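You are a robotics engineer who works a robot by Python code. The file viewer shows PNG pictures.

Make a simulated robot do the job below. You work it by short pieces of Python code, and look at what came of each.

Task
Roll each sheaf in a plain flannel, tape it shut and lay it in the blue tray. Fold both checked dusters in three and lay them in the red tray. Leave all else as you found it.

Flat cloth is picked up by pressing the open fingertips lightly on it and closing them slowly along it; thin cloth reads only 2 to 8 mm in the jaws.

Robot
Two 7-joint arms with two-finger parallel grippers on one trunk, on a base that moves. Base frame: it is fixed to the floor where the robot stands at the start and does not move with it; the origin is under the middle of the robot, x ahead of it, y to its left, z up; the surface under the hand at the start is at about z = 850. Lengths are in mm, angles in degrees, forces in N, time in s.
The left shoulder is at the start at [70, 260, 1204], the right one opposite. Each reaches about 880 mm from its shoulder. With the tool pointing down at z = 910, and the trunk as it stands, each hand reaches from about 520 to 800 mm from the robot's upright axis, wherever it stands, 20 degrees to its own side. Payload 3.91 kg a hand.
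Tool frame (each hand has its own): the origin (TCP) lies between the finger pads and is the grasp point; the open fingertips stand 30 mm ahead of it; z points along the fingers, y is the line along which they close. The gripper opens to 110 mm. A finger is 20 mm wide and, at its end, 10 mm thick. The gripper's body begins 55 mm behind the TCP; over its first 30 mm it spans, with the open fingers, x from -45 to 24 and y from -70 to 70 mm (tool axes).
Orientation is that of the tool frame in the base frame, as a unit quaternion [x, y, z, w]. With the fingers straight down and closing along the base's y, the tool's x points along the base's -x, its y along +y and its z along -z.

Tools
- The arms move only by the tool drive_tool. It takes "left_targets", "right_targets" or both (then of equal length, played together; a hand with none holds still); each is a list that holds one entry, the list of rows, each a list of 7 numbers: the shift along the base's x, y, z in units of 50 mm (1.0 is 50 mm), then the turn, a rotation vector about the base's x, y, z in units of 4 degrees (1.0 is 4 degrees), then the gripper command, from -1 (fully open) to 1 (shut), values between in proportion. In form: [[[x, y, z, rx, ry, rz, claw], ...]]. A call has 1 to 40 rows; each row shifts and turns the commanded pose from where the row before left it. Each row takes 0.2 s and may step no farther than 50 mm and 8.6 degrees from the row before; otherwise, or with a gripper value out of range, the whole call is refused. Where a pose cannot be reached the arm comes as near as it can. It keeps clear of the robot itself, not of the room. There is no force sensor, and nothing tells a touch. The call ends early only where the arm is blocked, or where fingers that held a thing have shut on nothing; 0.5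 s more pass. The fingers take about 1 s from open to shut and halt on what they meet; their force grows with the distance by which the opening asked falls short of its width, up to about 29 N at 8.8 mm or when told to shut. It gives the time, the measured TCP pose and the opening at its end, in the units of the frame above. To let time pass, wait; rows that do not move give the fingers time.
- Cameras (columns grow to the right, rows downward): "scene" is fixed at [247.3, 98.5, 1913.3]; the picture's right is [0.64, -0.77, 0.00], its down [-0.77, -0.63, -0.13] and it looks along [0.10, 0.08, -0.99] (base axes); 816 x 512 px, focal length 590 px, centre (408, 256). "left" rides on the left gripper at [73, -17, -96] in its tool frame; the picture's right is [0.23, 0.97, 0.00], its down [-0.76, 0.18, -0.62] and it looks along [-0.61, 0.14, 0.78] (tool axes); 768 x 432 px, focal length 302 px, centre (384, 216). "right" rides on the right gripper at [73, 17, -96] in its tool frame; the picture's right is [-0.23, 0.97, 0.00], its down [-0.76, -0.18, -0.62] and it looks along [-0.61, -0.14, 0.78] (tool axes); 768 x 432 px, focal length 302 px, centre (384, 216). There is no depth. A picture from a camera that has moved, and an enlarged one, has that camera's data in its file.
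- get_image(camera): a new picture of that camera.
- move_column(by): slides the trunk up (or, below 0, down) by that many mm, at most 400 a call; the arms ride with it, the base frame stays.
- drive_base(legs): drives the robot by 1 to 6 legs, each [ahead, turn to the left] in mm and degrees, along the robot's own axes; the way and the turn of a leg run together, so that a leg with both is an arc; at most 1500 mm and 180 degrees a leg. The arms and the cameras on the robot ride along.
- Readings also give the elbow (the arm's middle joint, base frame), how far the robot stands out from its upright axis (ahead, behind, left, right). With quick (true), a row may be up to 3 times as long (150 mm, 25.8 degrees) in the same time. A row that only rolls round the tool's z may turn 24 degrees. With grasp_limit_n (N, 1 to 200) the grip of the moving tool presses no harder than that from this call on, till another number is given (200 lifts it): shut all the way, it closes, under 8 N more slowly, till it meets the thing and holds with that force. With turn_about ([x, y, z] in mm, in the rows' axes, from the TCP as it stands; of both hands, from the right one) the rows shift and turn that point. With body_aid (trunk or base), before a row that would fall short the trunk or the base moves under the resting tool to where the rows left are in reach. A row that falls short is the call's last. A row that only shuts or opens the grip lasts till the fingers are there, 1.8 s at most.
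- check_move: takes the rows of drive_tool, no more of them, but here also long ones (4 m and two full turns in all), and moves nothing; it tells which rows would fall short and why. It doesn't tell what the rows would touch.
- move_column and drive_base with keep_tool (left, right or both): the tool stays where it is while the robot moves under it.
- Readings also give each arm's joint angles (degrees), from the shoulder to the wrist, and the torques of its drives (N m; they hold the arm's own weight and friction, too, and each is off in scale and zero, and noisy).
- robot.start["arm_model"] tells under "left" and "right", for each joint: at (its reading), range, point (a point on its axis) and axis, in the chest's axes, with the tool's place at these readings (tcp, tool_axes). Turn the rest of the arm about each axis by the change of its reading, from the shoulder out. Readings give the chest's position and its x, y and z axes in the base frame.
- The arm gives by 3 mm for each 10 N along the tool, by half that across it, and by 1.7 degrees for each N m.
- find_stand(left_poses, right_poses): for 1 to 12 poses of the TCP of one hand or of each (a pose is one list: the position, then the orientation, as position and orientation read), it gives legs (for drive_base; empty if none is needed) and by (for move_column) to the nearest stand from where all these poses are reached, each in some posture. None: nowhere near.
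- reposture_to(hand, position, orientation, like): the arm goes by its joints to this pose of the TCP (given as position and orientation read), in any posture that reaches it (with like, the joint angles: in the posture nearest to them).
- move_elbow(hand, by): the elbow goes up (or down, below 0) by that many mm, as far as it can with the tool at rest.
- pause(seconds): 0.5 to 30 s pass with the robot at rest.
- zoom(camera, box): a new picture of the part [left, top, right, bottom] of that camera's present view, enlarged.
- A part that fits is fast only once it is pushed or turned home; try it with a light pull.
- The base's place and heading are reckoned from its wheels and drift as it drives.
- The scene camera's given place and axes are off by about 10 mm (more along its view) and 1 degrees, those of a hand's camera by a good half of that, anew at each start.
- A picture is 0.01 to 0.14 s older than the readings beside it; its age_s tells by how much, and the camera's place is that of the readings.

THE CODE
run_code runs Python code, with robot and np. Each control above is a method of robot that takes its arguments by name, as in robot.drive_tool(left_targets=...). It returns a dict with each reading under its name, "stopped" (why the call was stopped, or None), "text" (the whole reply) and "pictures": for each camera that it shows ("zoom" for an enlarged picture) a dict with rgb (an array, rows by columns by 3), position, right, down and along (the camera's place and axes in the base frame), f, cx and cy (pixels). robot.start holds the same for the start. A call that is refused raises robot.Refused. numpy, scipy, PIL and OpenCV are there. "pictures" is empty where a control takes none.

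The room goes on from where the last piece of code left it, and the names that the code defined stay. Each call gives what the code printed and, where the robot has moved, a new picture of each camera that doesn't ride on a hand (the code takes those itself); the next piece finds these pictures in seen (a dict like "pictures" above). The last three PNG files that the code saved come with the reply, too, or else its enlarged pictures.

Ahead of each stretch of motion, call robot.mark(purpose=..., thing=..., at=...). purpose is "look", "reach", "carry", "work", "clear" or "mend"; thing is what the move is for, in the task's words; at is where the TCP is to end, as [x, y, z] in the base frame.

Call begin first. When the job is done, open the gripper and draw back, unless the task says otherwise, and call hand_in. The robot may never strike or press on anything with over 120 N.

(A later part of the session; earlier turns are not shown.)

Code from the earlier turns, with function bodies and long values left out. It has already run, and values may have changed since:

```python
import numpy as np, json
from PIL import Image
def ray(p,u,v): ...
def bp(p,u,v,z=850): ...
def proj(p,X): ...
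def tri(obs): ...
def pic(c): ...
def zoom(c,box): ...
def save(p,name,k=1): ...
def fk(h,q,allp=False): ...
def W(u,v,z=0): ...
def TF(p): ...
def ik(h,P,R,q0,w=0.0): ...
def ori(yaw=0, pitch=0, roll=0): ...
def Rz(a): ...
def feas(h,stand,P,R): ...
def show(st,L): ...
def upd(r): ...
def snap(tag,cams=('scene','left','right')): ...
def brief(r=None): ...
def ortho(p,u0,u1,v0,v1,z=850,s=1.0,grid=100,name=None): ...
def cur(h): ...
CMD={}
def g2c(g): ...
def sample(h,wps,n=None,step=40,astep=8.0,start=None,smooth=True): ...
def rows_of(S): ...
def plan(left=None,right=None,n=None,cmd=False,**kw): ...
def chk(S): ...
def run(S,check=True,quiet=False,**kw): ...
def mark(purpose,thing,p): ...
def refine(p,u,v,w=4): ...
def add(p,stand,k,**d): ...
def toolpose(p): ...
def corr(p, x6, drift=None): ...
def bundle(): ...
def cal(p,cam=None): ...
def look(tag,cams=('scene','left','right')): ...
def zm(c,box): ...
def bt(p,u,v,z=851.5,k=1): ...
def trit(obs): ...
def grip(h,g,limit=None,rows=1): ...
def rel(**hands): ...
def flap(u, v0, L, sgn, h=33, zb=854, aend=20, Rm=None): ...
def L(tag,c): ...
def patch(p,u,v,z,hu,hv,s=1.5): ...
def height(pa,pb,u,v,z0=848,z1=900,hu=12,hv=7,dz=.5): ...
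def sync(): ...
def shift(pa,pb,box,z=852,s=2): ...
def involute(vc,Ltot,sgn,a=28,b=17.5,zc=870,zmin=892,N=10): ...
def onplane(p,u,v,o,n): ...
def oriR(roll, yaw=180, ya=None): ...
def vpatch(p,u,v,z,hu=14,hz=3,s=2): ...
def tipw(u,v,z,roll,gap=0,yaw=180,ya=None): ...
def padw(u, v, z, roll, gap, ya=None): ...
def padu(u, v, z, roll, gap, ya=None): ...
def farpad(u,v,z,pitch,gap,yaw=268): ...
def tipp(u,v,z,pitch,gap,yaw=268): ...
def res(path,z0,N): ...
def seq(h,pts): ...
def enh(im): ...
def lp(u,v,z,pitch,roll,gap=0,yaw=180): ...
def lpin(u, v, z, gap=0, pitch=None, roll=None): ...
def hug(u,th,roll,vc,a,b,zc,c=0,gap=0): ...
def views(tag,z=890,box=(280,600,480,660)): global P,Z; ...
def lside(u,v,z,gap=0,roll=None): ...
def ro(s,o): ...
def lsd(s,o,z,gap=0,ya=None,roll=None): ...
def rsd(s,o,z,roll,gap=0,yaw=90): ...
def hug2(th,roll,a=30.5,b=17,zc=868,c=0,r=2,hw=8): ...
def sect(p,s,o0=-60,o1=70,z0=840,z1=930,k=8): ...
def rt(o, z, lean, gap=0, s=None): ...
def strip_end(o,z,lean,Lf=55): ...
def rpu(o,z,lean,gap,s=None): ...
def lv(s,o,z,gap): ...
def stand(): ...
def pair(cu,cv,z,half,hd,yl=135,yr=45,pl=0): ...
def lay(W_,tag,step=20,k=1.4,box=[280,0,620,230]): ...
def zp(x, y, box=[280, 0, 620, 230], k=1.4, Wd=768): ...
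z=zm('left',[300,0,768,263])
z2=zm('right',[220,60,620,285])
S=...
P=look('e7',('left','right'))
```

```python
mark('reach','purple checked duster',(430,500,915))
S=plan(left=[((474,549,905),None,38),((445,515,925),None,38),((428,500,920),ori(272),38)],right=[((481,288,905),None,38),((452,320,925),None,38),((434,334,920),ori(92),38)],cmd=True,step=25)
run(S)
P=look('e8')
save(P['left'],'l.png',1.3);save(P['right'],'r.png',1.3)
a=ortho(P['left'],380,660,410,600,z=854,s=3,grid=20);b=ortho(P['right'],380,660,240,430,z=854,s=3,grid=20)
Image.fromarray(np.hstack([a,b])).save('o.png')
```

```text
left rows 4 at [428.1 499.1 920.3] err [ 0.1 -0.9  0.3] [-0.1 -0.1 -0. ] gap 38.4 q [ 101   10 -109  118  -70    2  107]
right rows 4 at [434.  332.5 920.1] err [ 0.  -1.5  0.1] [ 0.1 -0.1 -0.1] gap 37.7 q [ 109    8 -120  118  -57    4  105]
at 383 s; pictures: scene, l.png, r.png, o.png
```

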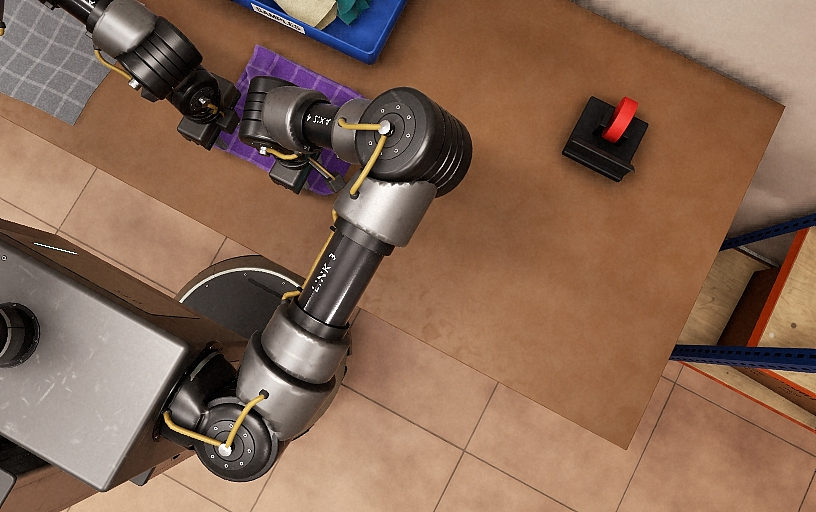

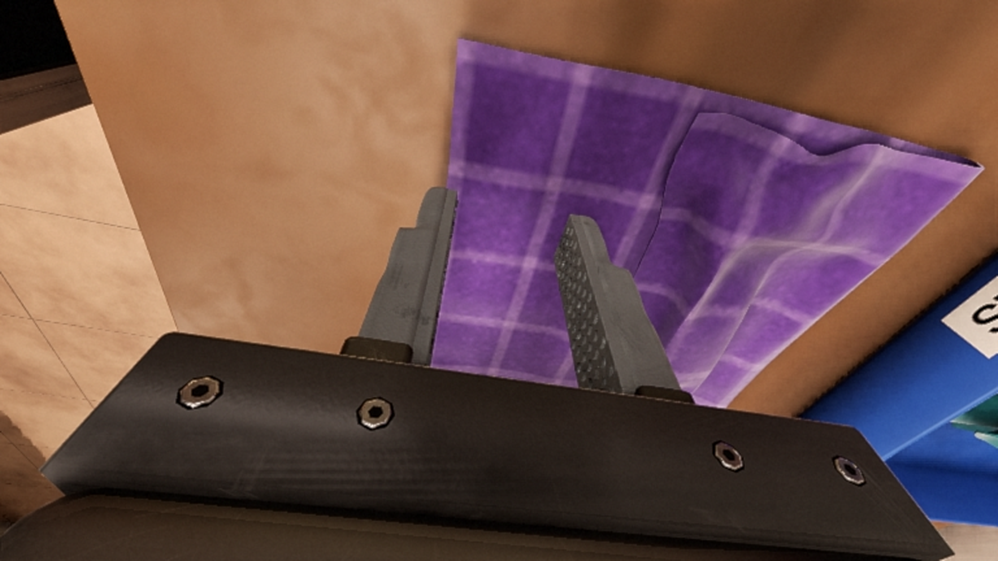

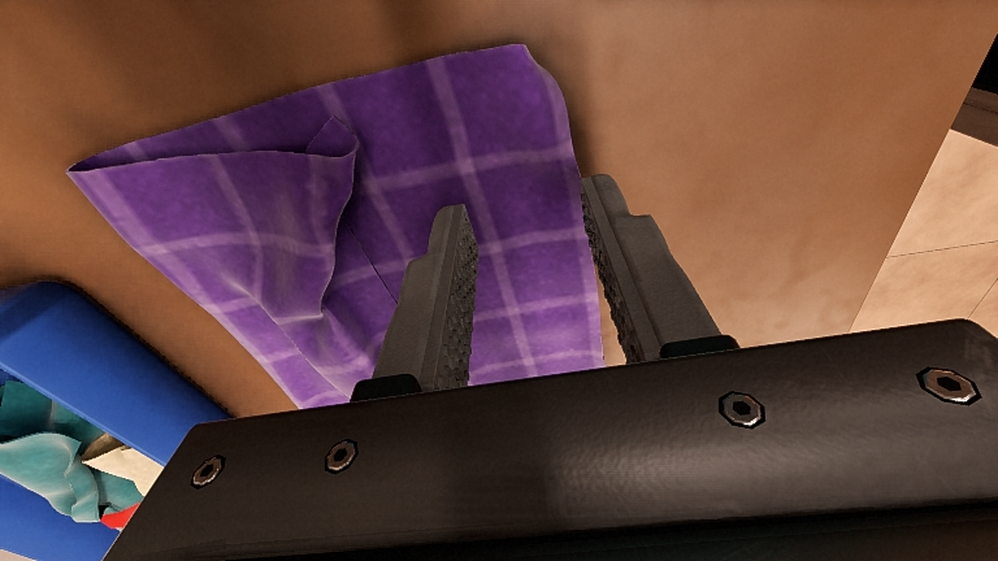

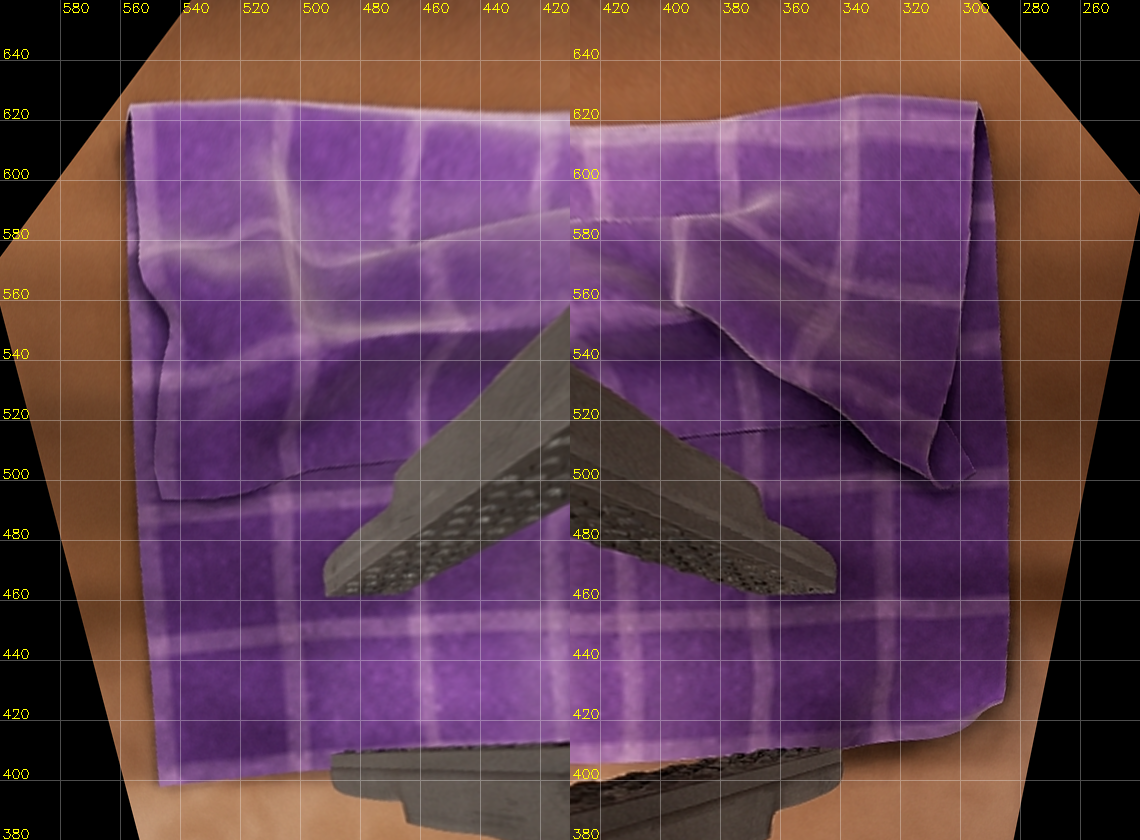

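```python
mark('reach','purple checked duster',(438,503,880))
S=plan(left=[((425.5,504,890),None,38),((425.5,504,882),None,38)],right=[((434,329,890),None,38),((434,329,881),None,38)],cmd=True,n=3)
run(S,quiet=True)
def pinch_rows(dz,d=(1,0)):
    d=np.array(d,float)
    R=[(0,0,dz,38)]
    for g,s in[(34,1),(30,1),(26,1),(22,1),(17,2),(12,2.5),(6,2.5),(0,2)]:R.append((*(d*s),0,g))
    R.append((*(d*.5),1,0))
    return R
rel(left=pinch_rows(-3),right=pinch_rows(-3.2))
P=look('e9',('left','right'))
save(P['left'],'l.png',1.3);save(P['right'],'r.png',1.3)
```

```text
left [438.1 503.3 882.3] gap 2.4 tq [14.43, 0.47, 6.61, -0.96, -0.16, -0.59, -0.11]
right [446.3 327.8 881. ] gap 2.4 tq [19.61, 1.14, 5.69, -1.56, -0.02, -0.3, -0.04]
at 387 s; pictures: scene, l.png, r.png
```

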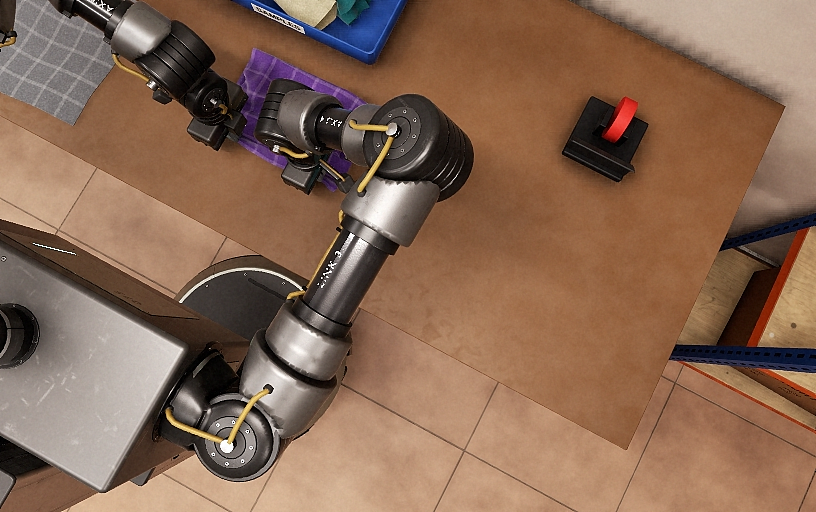

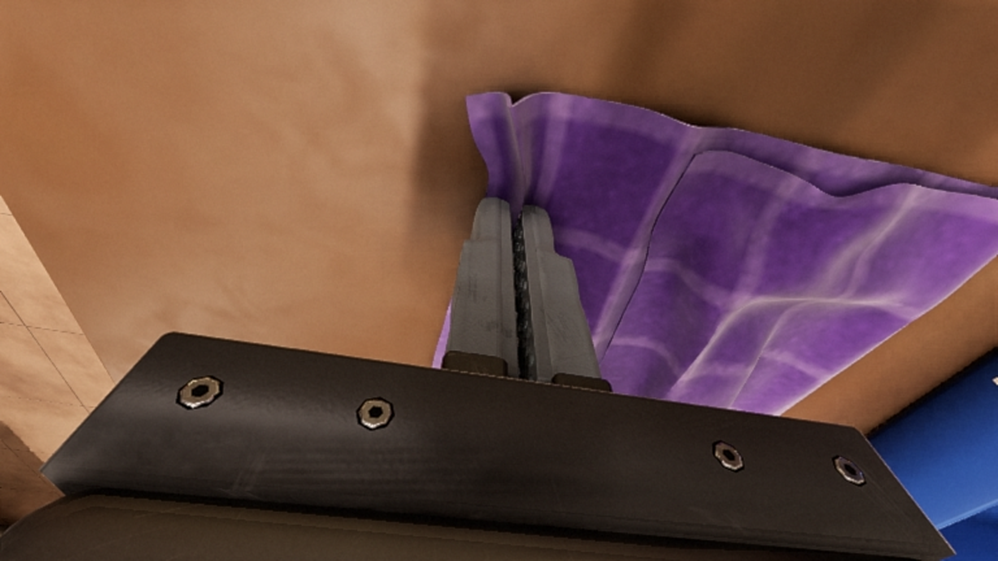

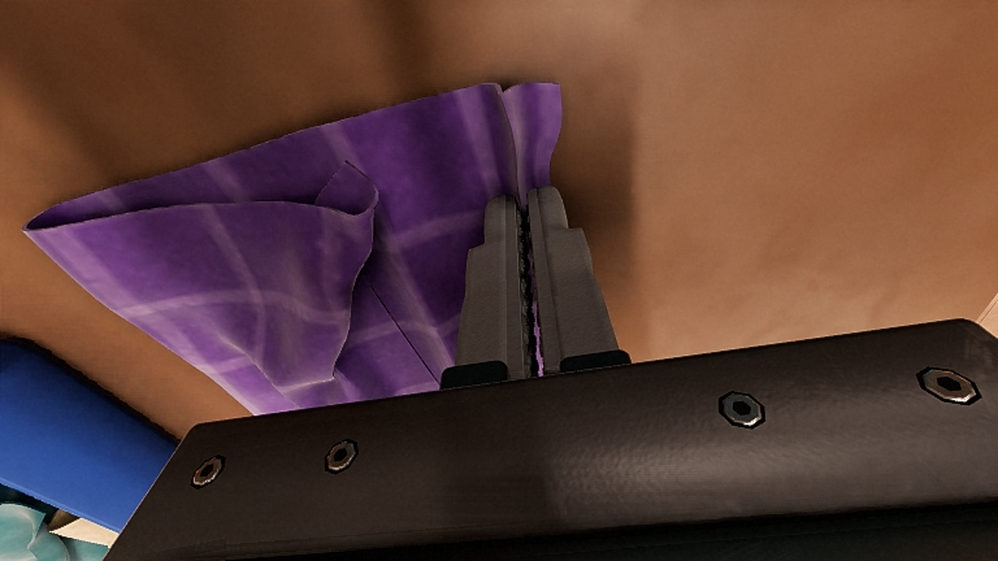

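```python
a=ortho(P['left'],380,660,410,600,z=854,s=3,grid=20);b=ortho(P['right'],380,660,240,430,z=854,s=3,grid=20)
Image.fromarray(np.hstack([a,b])).save('o.png')
sc=look('e9s',('scene',))['scene']
ortho(sc,380,700,240,600,z=855,s=2.4,grid=20,name='o2.png');
```

```text
at 387 s; pictures: o.png, o2.png
```

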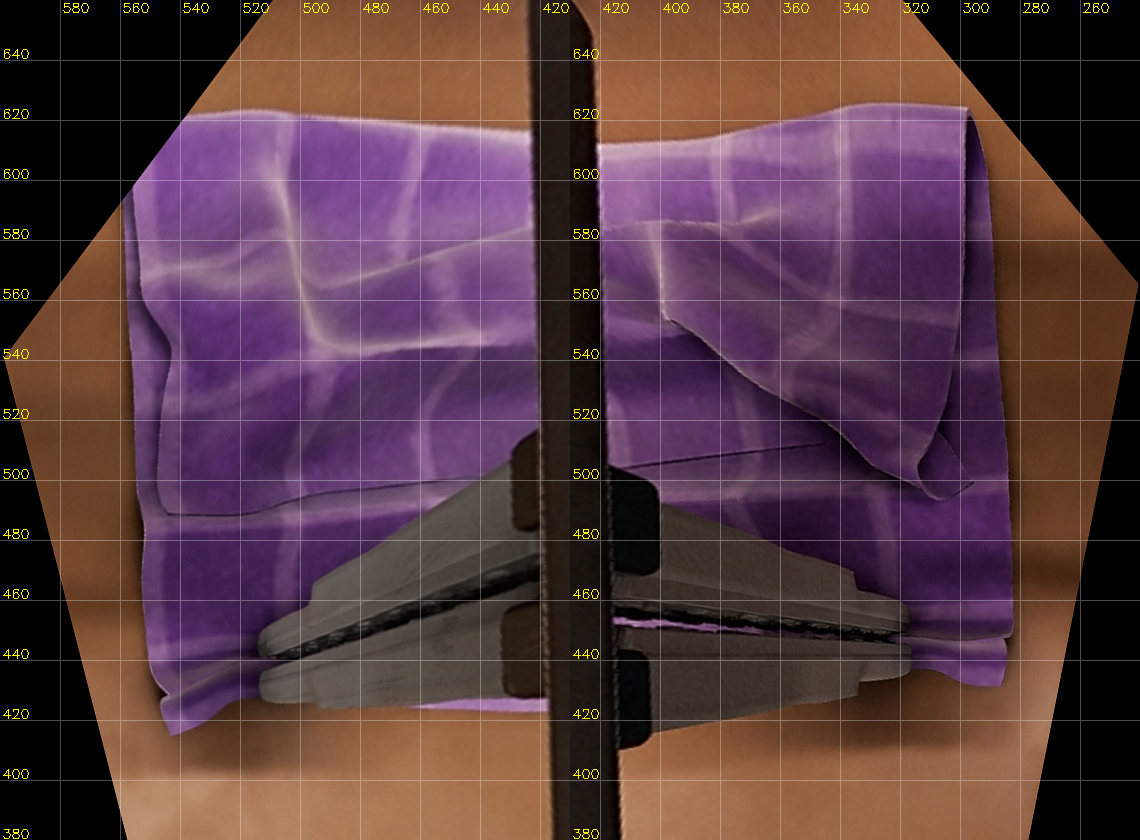

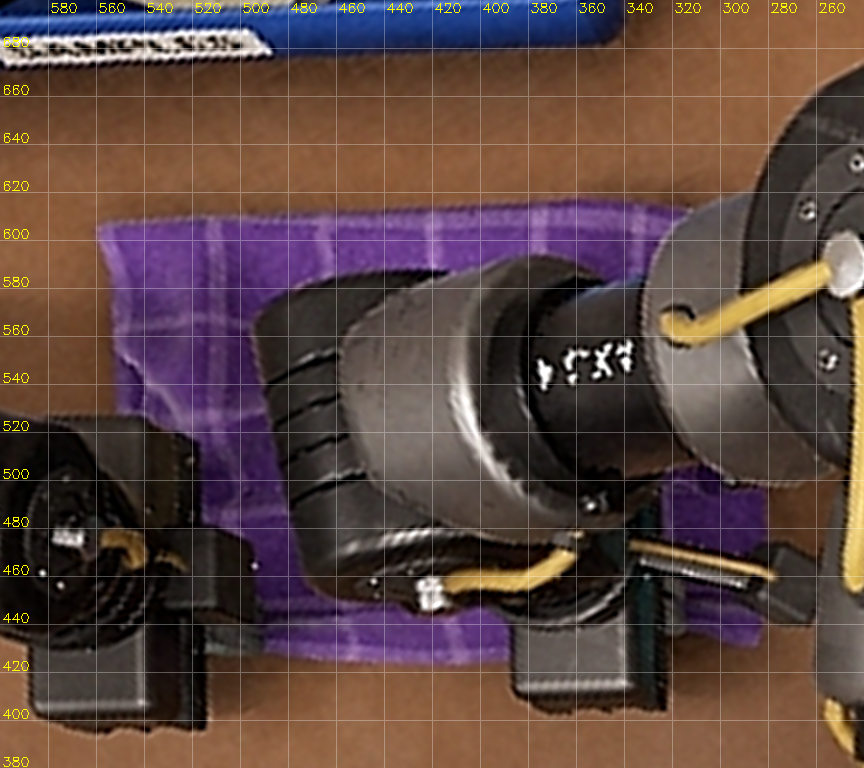

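```python
mark('work','purple checked duster',(553,507,892))
def arc(p0,p1,H,n):
    t=np.linspace(0,np.pi,n+1)[1:]
    return [np.array(p0)+(np.array(p1)-np.array(p0))*(1-np.cos(a))/2+np.array([0,0,H*np.sin(a)]) for a in t]
AL=arc((439,503.5,882.5),(553,508,893),44,10);AR=arc((447,328.5,881),(561,333,892),44,10)
S={'left':seq('left',[(p,ori(272),0) for p in AL]),'right':seq('right',[(p,ori(92),0) for p in AR])}
run(S)
P=look('e10')
save(P['left'],'l.png',1.3);save(P['right'],'r.png',1.3)
a=ortho(P['left'],420,660,410,600,z=858,s=3,grid=20);b=ortho(P['right'],420,660,240,430,z=858,s=3,grid=20)
Image.fromarray(np.hstack([a,b])).save('o.png')
```

```text
left rows 10 at [553.5 507.2 893.5] err [ 0.5 -0.8  0.5] [-0.  -0.2 -0.2] gap 2.4 q [  98    8 -115   87  -67    9   80]
right rows 10 at [560.9 332.2 892.3] err [-0.1 -0.8  0.3] [-0.2  0.   0.1] gap 2.2 q [ 104    5 -126   88  -55   15   82]
at 390 s; pictures: scene, l.png, r.png, o.png
```

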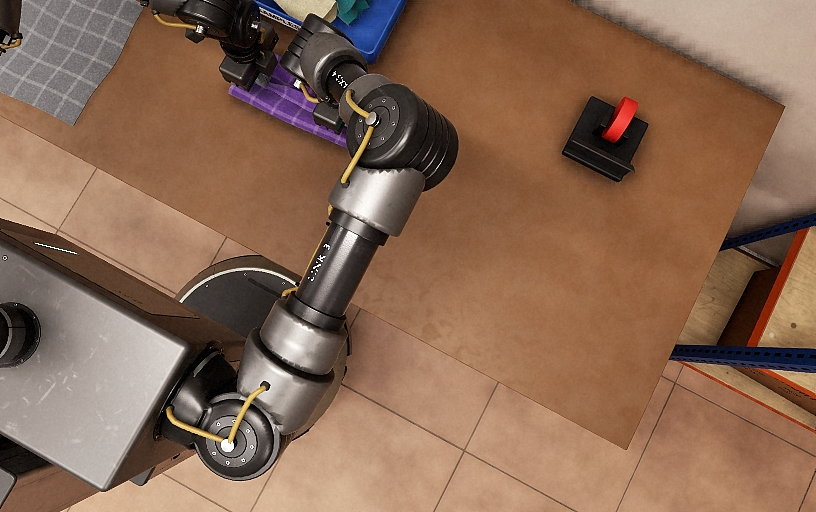

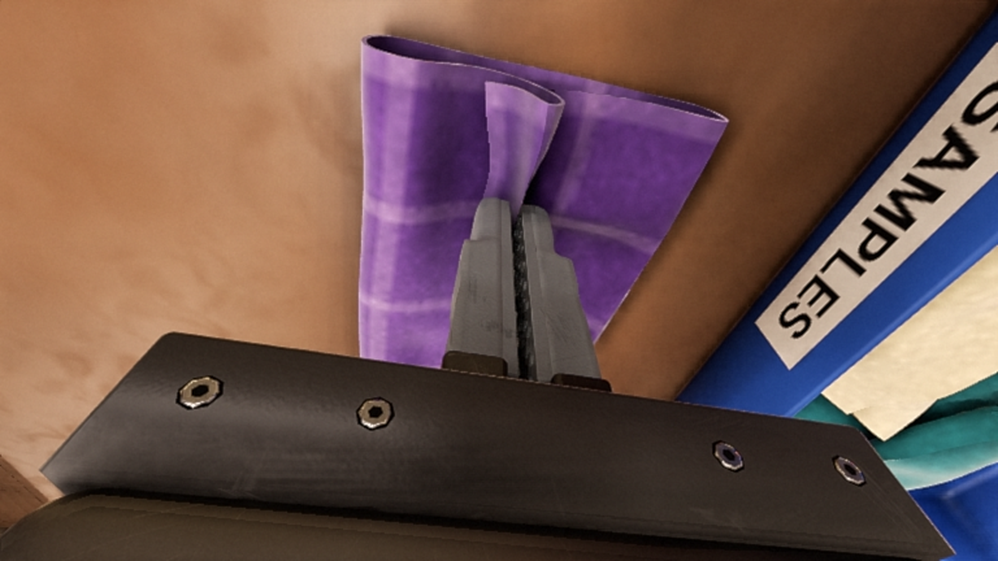

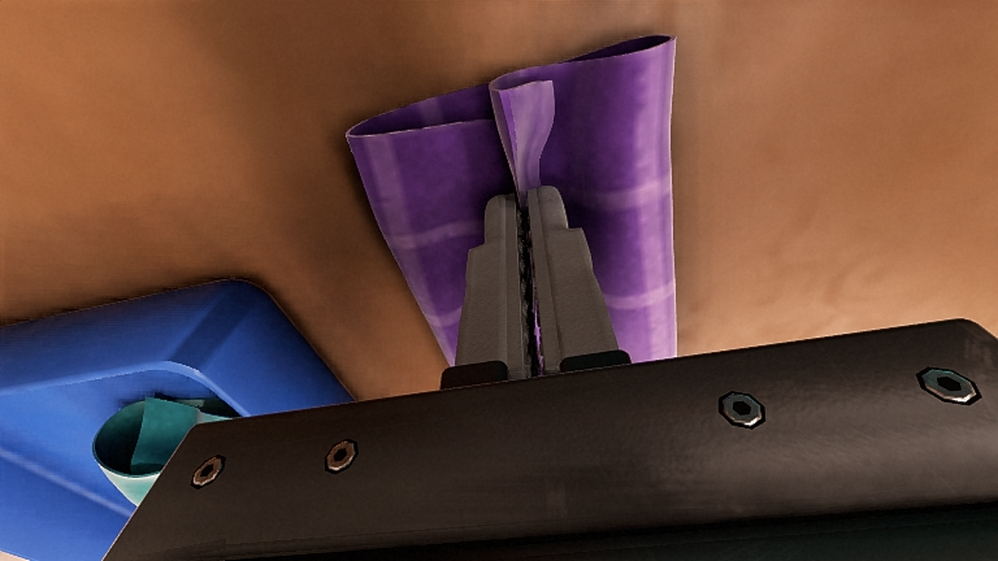

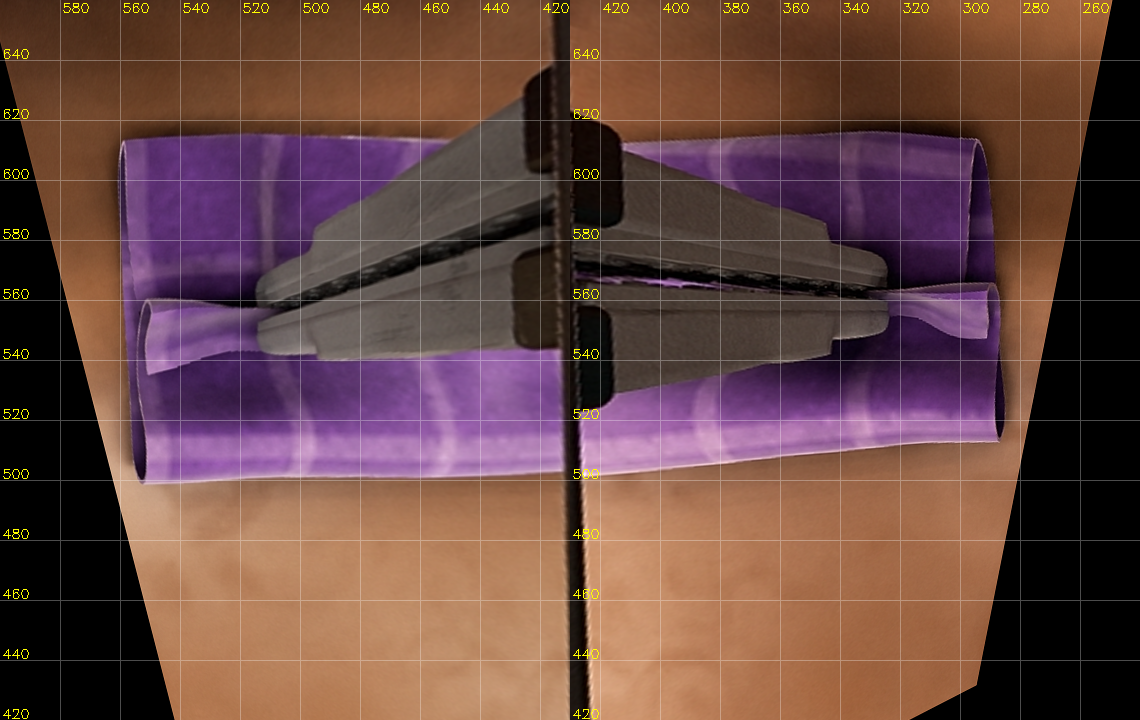

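```python
mark('work','purple checked duster',(592,509,887))
def sweep(dz): return [(0,0,dz*.6,0),(1,0,dz*.4,8),(4,0.2,0,14),(7,.3,0,16),(8,.3,0,16),(9,.4,0,16),(9,.4,0,16)]
rel(left=sweep(-5.8),right=sweep(-5.8))
P=look('e11',('left','right'))
save(P['left'],'l.png',1.3);save(P['right'],'r.png',1.3)
```

```text
left [591.4 508.5 887.8] gap 15.6 tq [17.71, 0.36, 6.54, -2.67, -0.02, -0.14, -0.16]
right [599.  333.8 886.3] gap 16.3 tq [24.43, 1.56, 5.81, -2.45, 0.07, -0.08, -0.03]
at 392 s; pictures: scene, l.png, r.png
```

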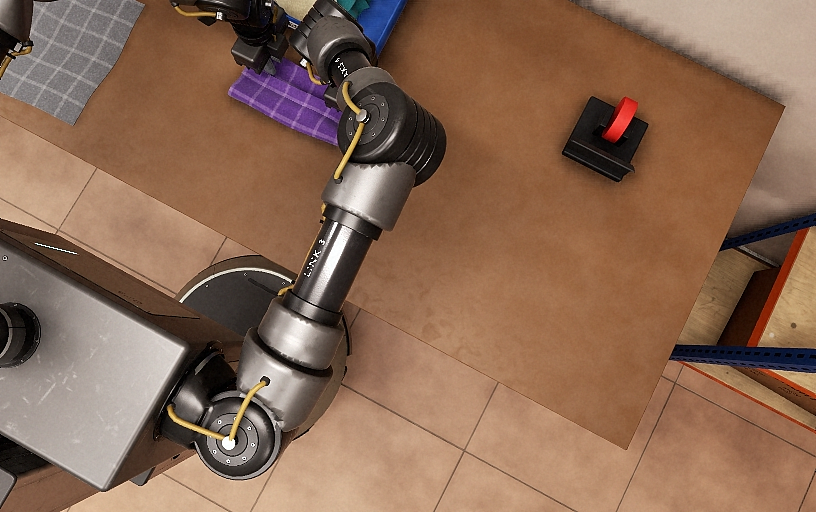

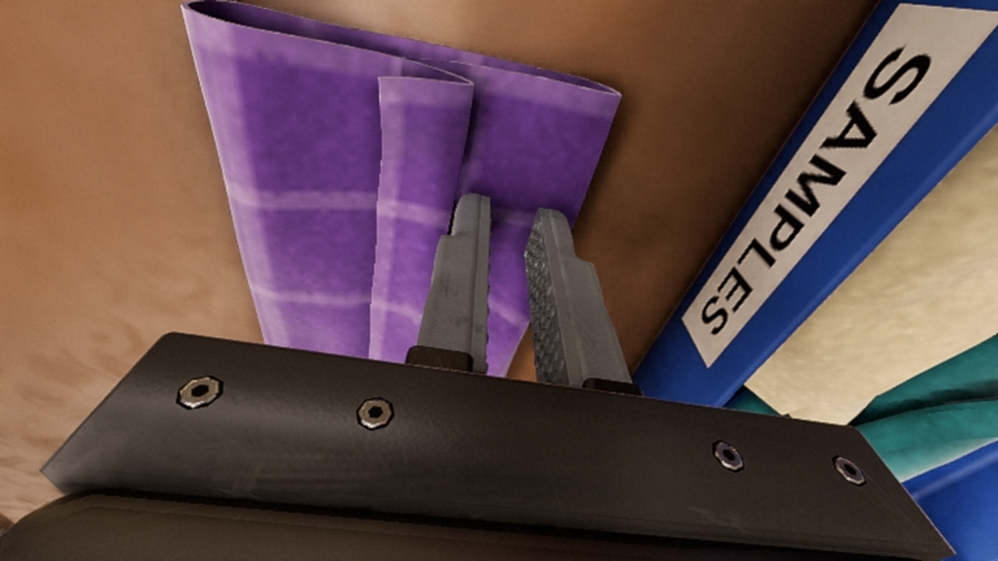

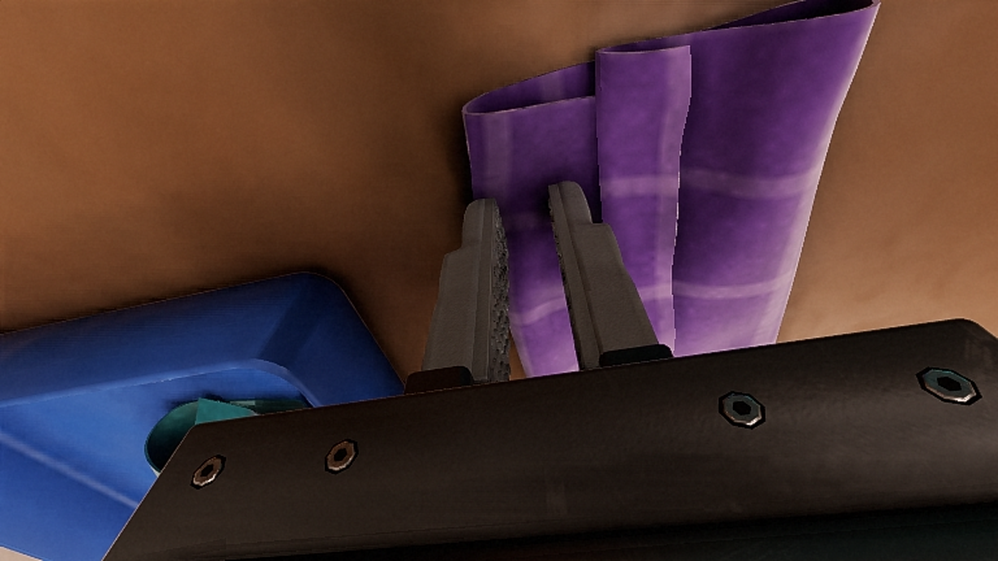

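```python
a=ortho(P['left'],470,660,410,600,z=860,s=3,grid=20);b=ortho(P['right'],470,660,240,430,z=860,s=3,grid=20)
Image.fromarray(np.hstack([a,b])).save('o.png')
sc=look('e11s',('scene',))['scene']
ortho(sc,470,700,240,600,z=858,s=2.6,grid=20,name='o2.png');
```

```text
at 392 s; pictures: o.png, o2.png
```

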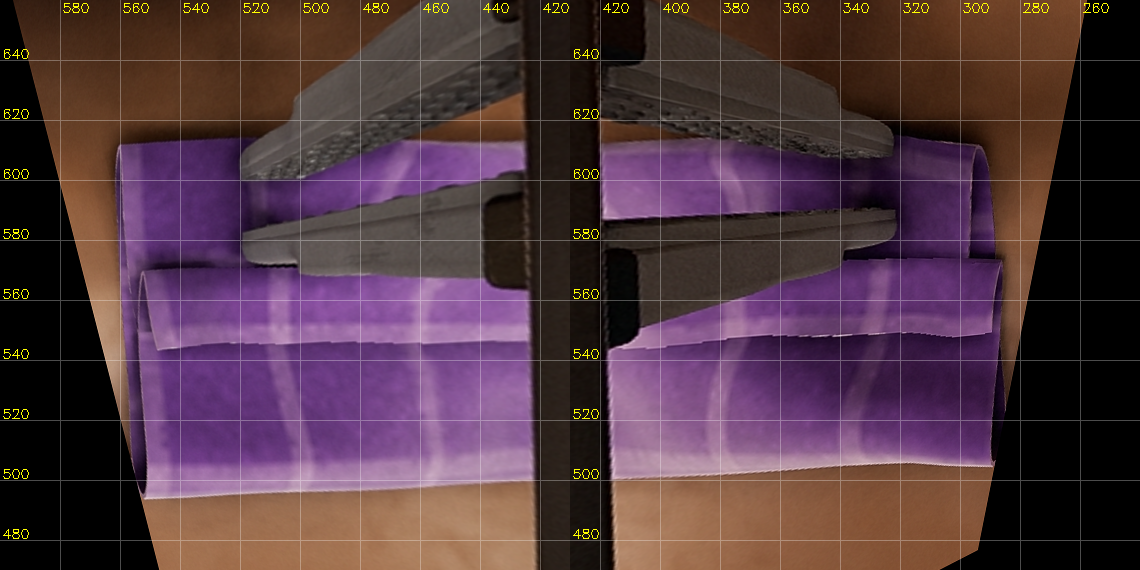

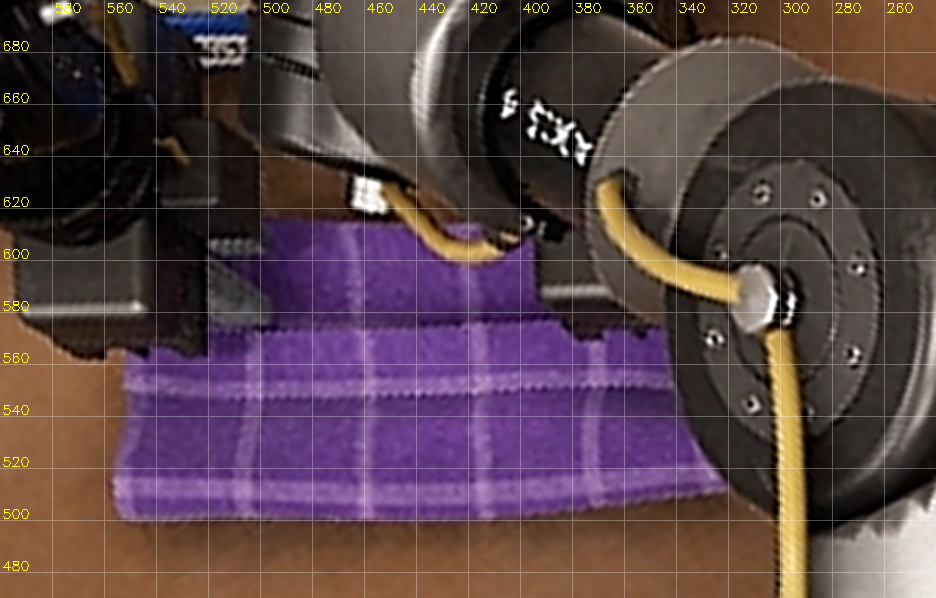

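```python
mark('work','purple checked duster',(598,503,885))
def stroke(h,u0,v0,z0,yaw,n=9,du=8.4):
    c=CMD[h][0];R=ori(yaw)
    pts=[(c+[-3,0,18],R,16),([(c[0]+u0)/2,(c[1]+v0)/2,z0+30],R,16),([u0,v0,z0+22],R,16),([u0,v0,z0+6],R,16),([u0,v0,z0],R,16)]
    pts+=[([u0+du*(i+1),v0+.3*(i+1),z0],R,16) for i in range(n)]
    return seq(h,pts)
S={'left':stroke('left',523,501,884.3,272,n=6),'right':stroke('right',527,340,883.0,92,n=6)}
run(S)
P=look('e12',('left','right'))
save(P['left'],'l.png',1.3);save(P['right'],'r.png',1.3)
```

```text
left rows 11 at [573.6 501.9 885.7] err [ 0.2 -0.9  1.4] [-0.1  0.1 -0.2] gap 15.8 q [  97    6 -116   80  -66   12   76]
right rows 11 at [577.7 340.9 884. ] err [ 0.3 -0.9  1. ] [-0.1  0.2  0.1] gap 15.8 q [ 101    4 -124   81  -59   16   77]
at 394 s; pictures: scene, l.png, r.png
```

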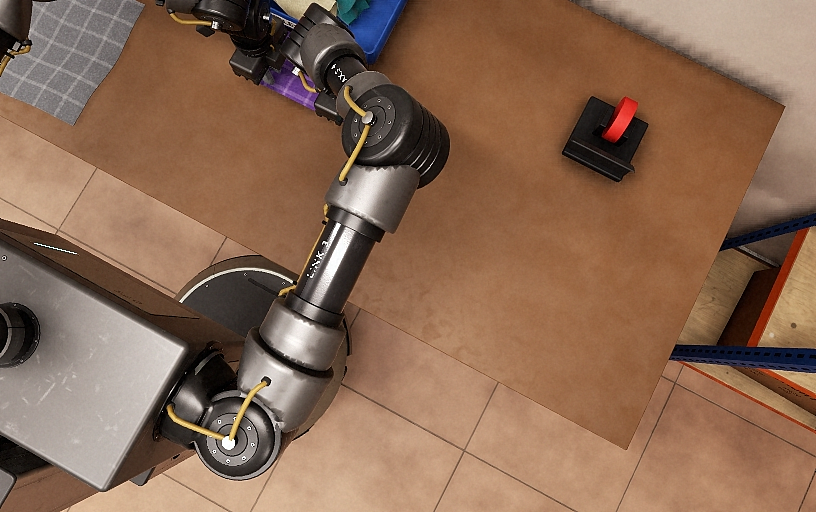

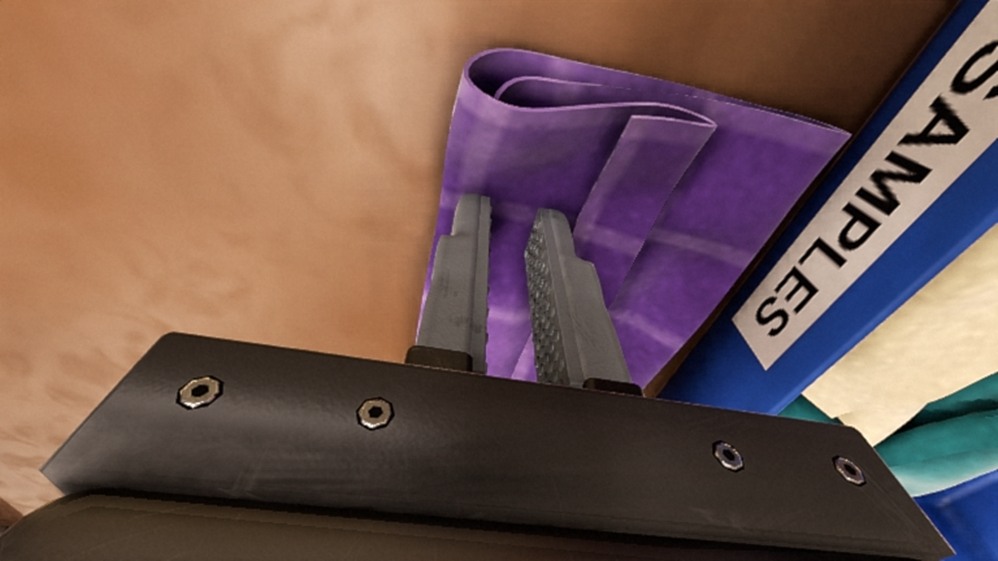

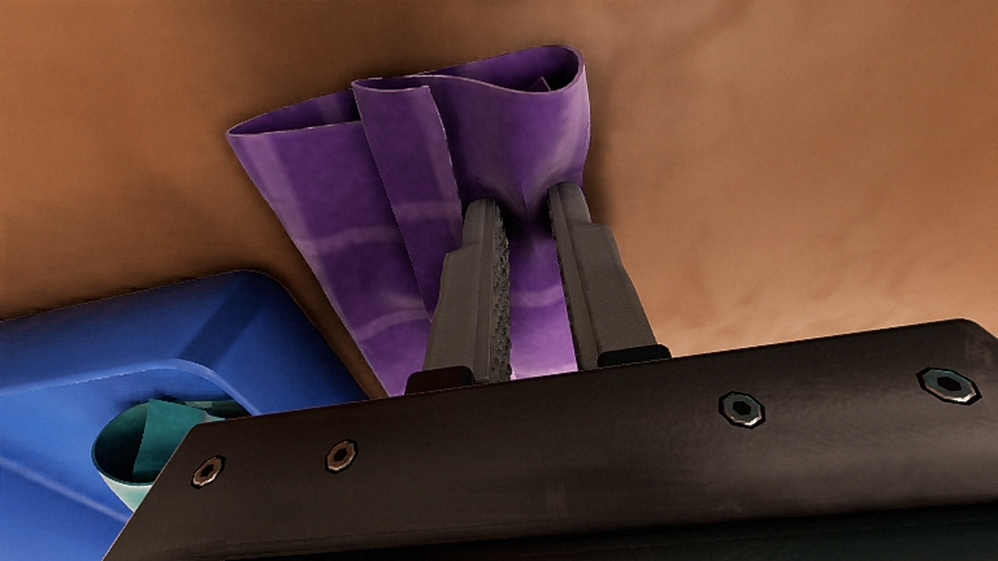

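```python
mark('mend','purple checked duster',(530,500,885))
back=[(-10,-.3,0,16),(-15,-.5,0,16),(-15,-.5,0,16),(-15,-.5,0,16),(-10,-.3,0,16)]
op=[(1.5,0,0,22),(3,0,0,28),(3,0,0,34),(3,0,0,40),(3,0,0,46),(3,0,0,52)]
rel(left=back+op,right=back+op)
P=look('e13',('left','right'))
save(P['left'],'l.png',1.3);save(P['right'],'r.png',1.3)
```

```text
left [524.3 499.9 885.6] gap 52.1 tq [16.59, 0.68, 6.87, -1.89, -0.2, -0.24, -0.11]
right [528.6 338.8 883.5] gap 51.6 tq [23.29, 1.73, 6.86, -1.52, -0.12, -0.06, -0.03]
at 397 s; pictures: scene, l.png, r.png
```

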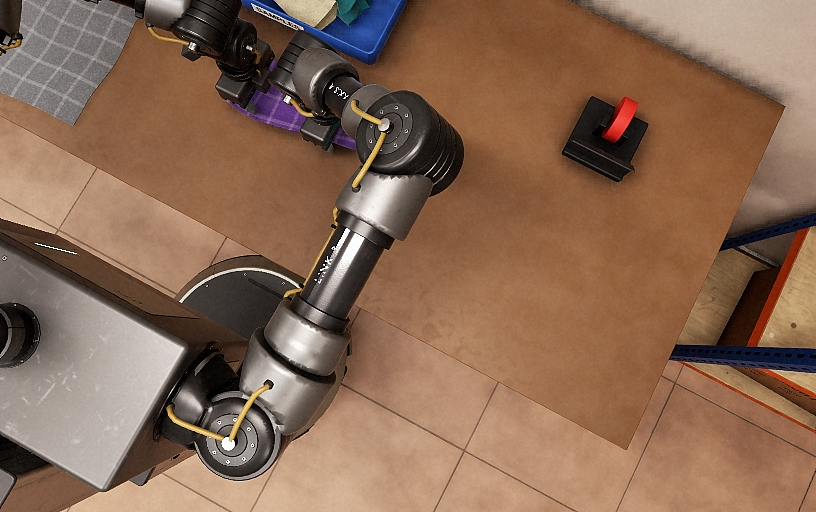

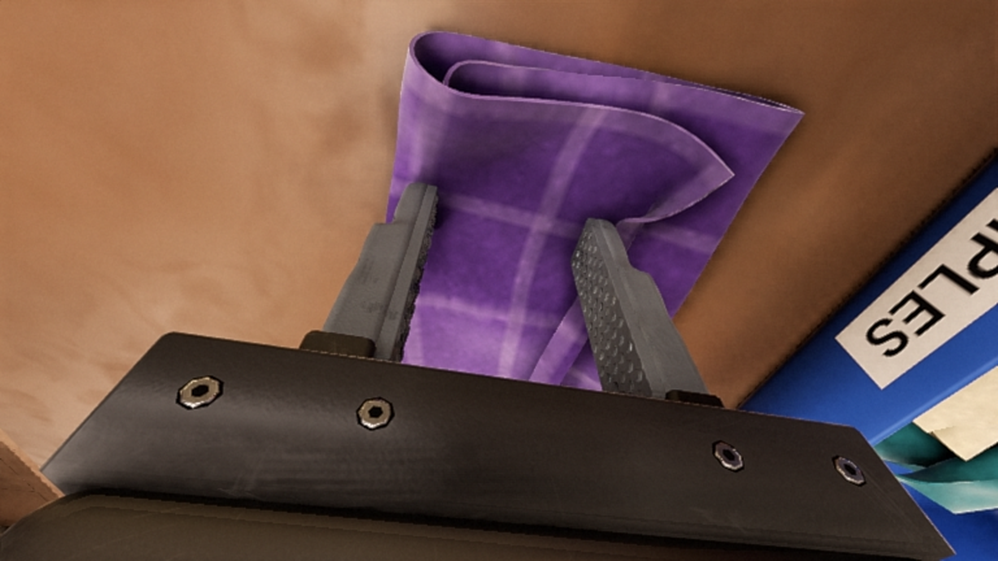

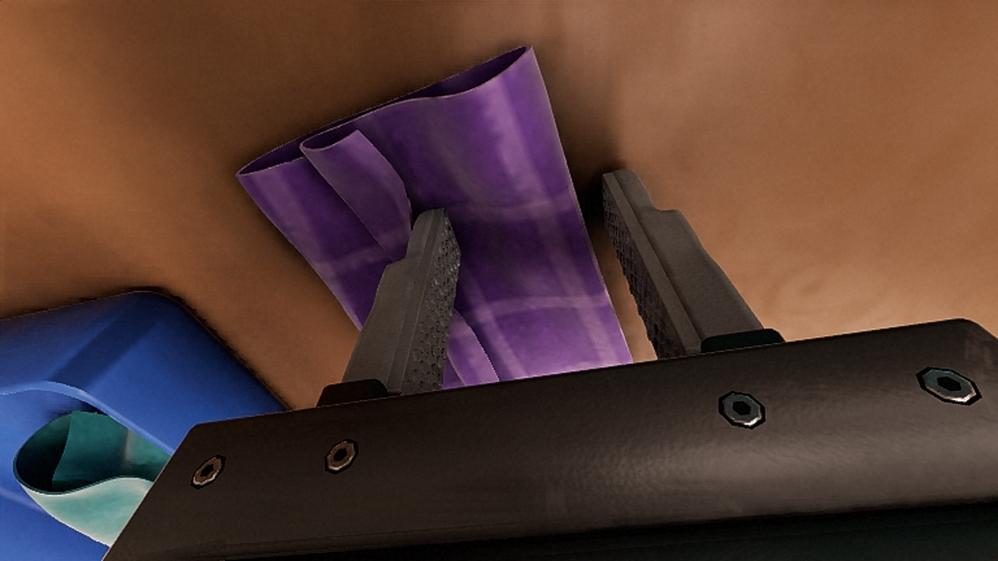

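```python
rel(left=[(3,0,0,58),(3,0,0,64),(3,0,0,70),(2,0,0,74)])
P=look('e14')
save(P['left'],'l.png',1.3)
a=ortho(P['left'],450,660,410,600,z=858,s=3,grid=20);b=ortho(P['right'],450,660,240,430,z=858,s=3,grid=20)
Image.fromarray(np.hstack([a,b])).save('o.png')
ortho(P['scene'],450,700,240,600,z=858,s=2.6,grid=20,name='o2.png');
```

```text
left [535.9 500.  885.4] gap 74.2 tq [16.69, -0.3, 6.99, -1.76, -0.11, -0.4, -0.16]
at 398 s; pictures: scene, l.png, o.png, o2.png
```

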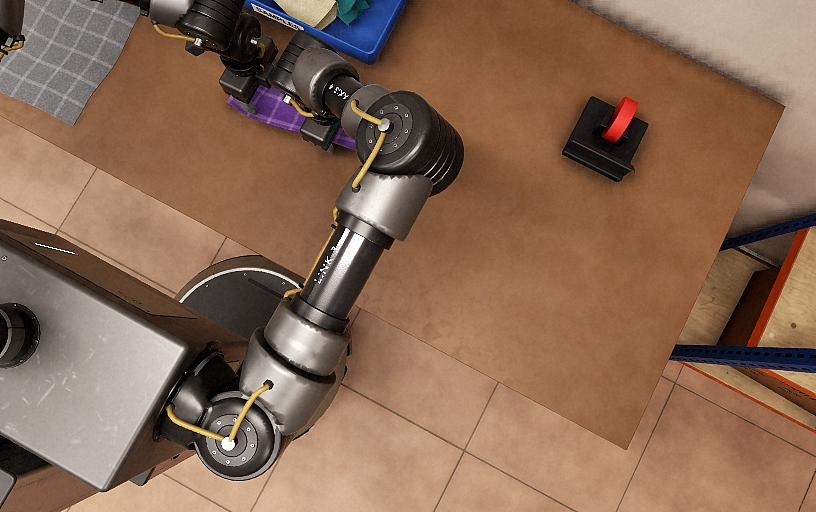

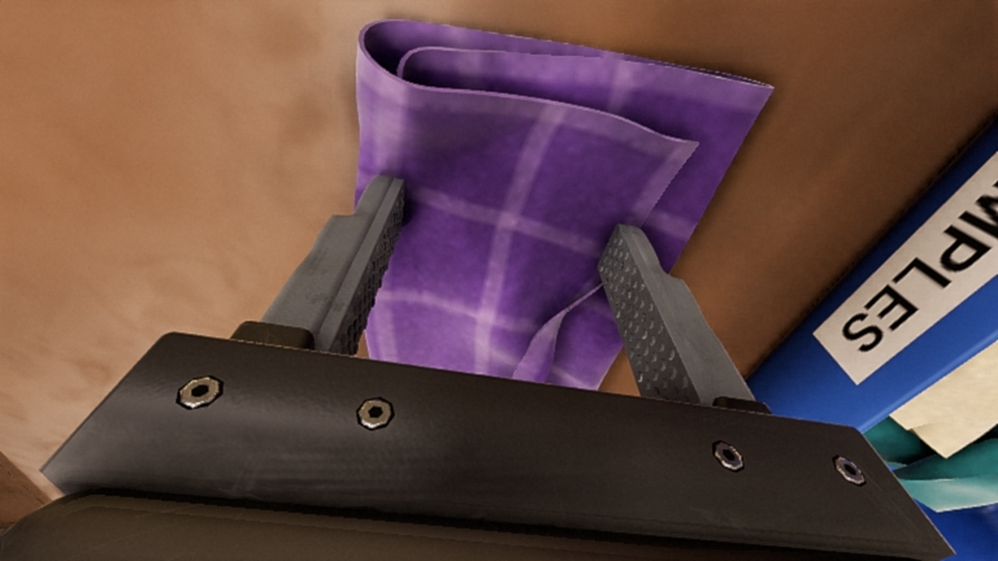

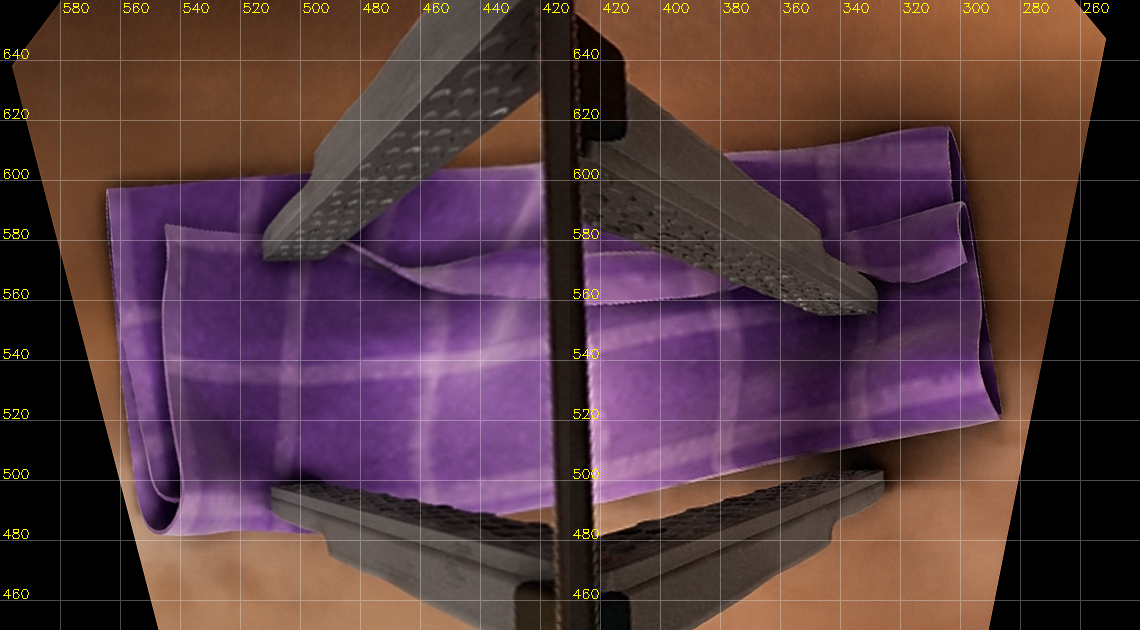

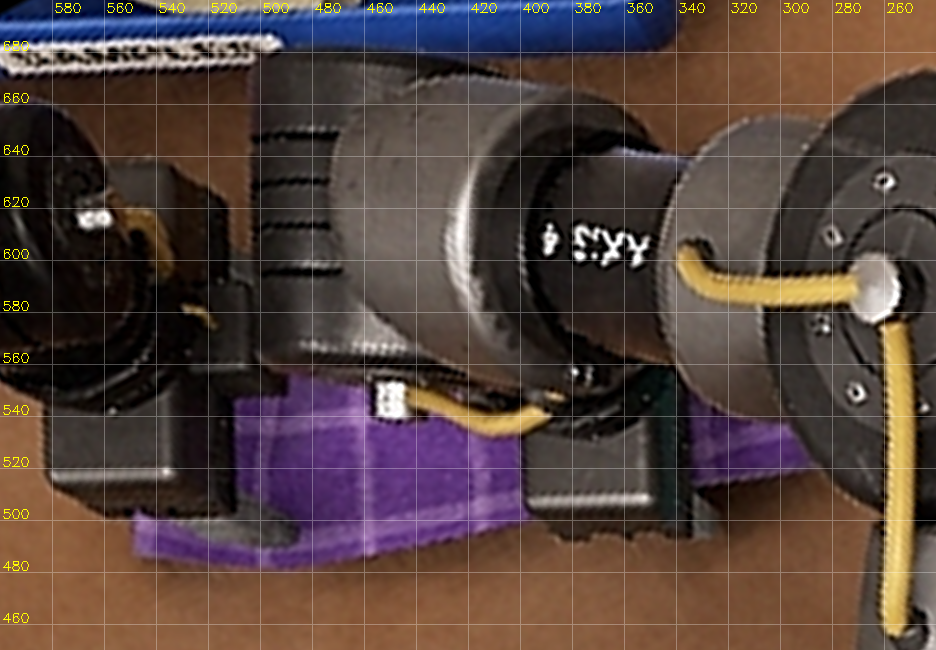

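```python
mark('mend','purple checked duster',(567,345,883))
R=ori(97,2);c=CMD['right'][0]
pts=[(c+[-2,0,12],ori(94,1),52),([533,342,906],R,34),([541,344,904],R,18),([541,344,890],R,18),([541,344,884],R,18),([541,344,882.3],R,18)]
d=np.array([np.cos(np.radians(7)),np.sin(np.radians(7)),0])
for i,g in enumerate([24,30,36,42,48,54,60,66,70]):
    pts.append((np.array([541,344,882.3])+d*((g-18)/2-(1.5 if g<70 else 0)),R,g))
run({'right':seq('right',pts)})
P=look('e15')
save(P['left'],'l.png',1.3);save(P['right'],'r.png',1.3)
a=ortho(P['left'],450,660,410,600,z=858,s=3,grid=20);b=ortho(P['right'],450,660,240,430,z=858,s=3,grid=20)
Image.fromarray(np.hstack([a,b])).save('o.png')
```

```text
right rows 15 at [565.  347.  884.4] err [-1.8 -0.2  2.1] [-0.1  0.5  0. ] gap 69.6 q [ 102    3 -124   85  -57   13   76]
at 402 s; pictures: scene, l.png, r.png, o.png
```

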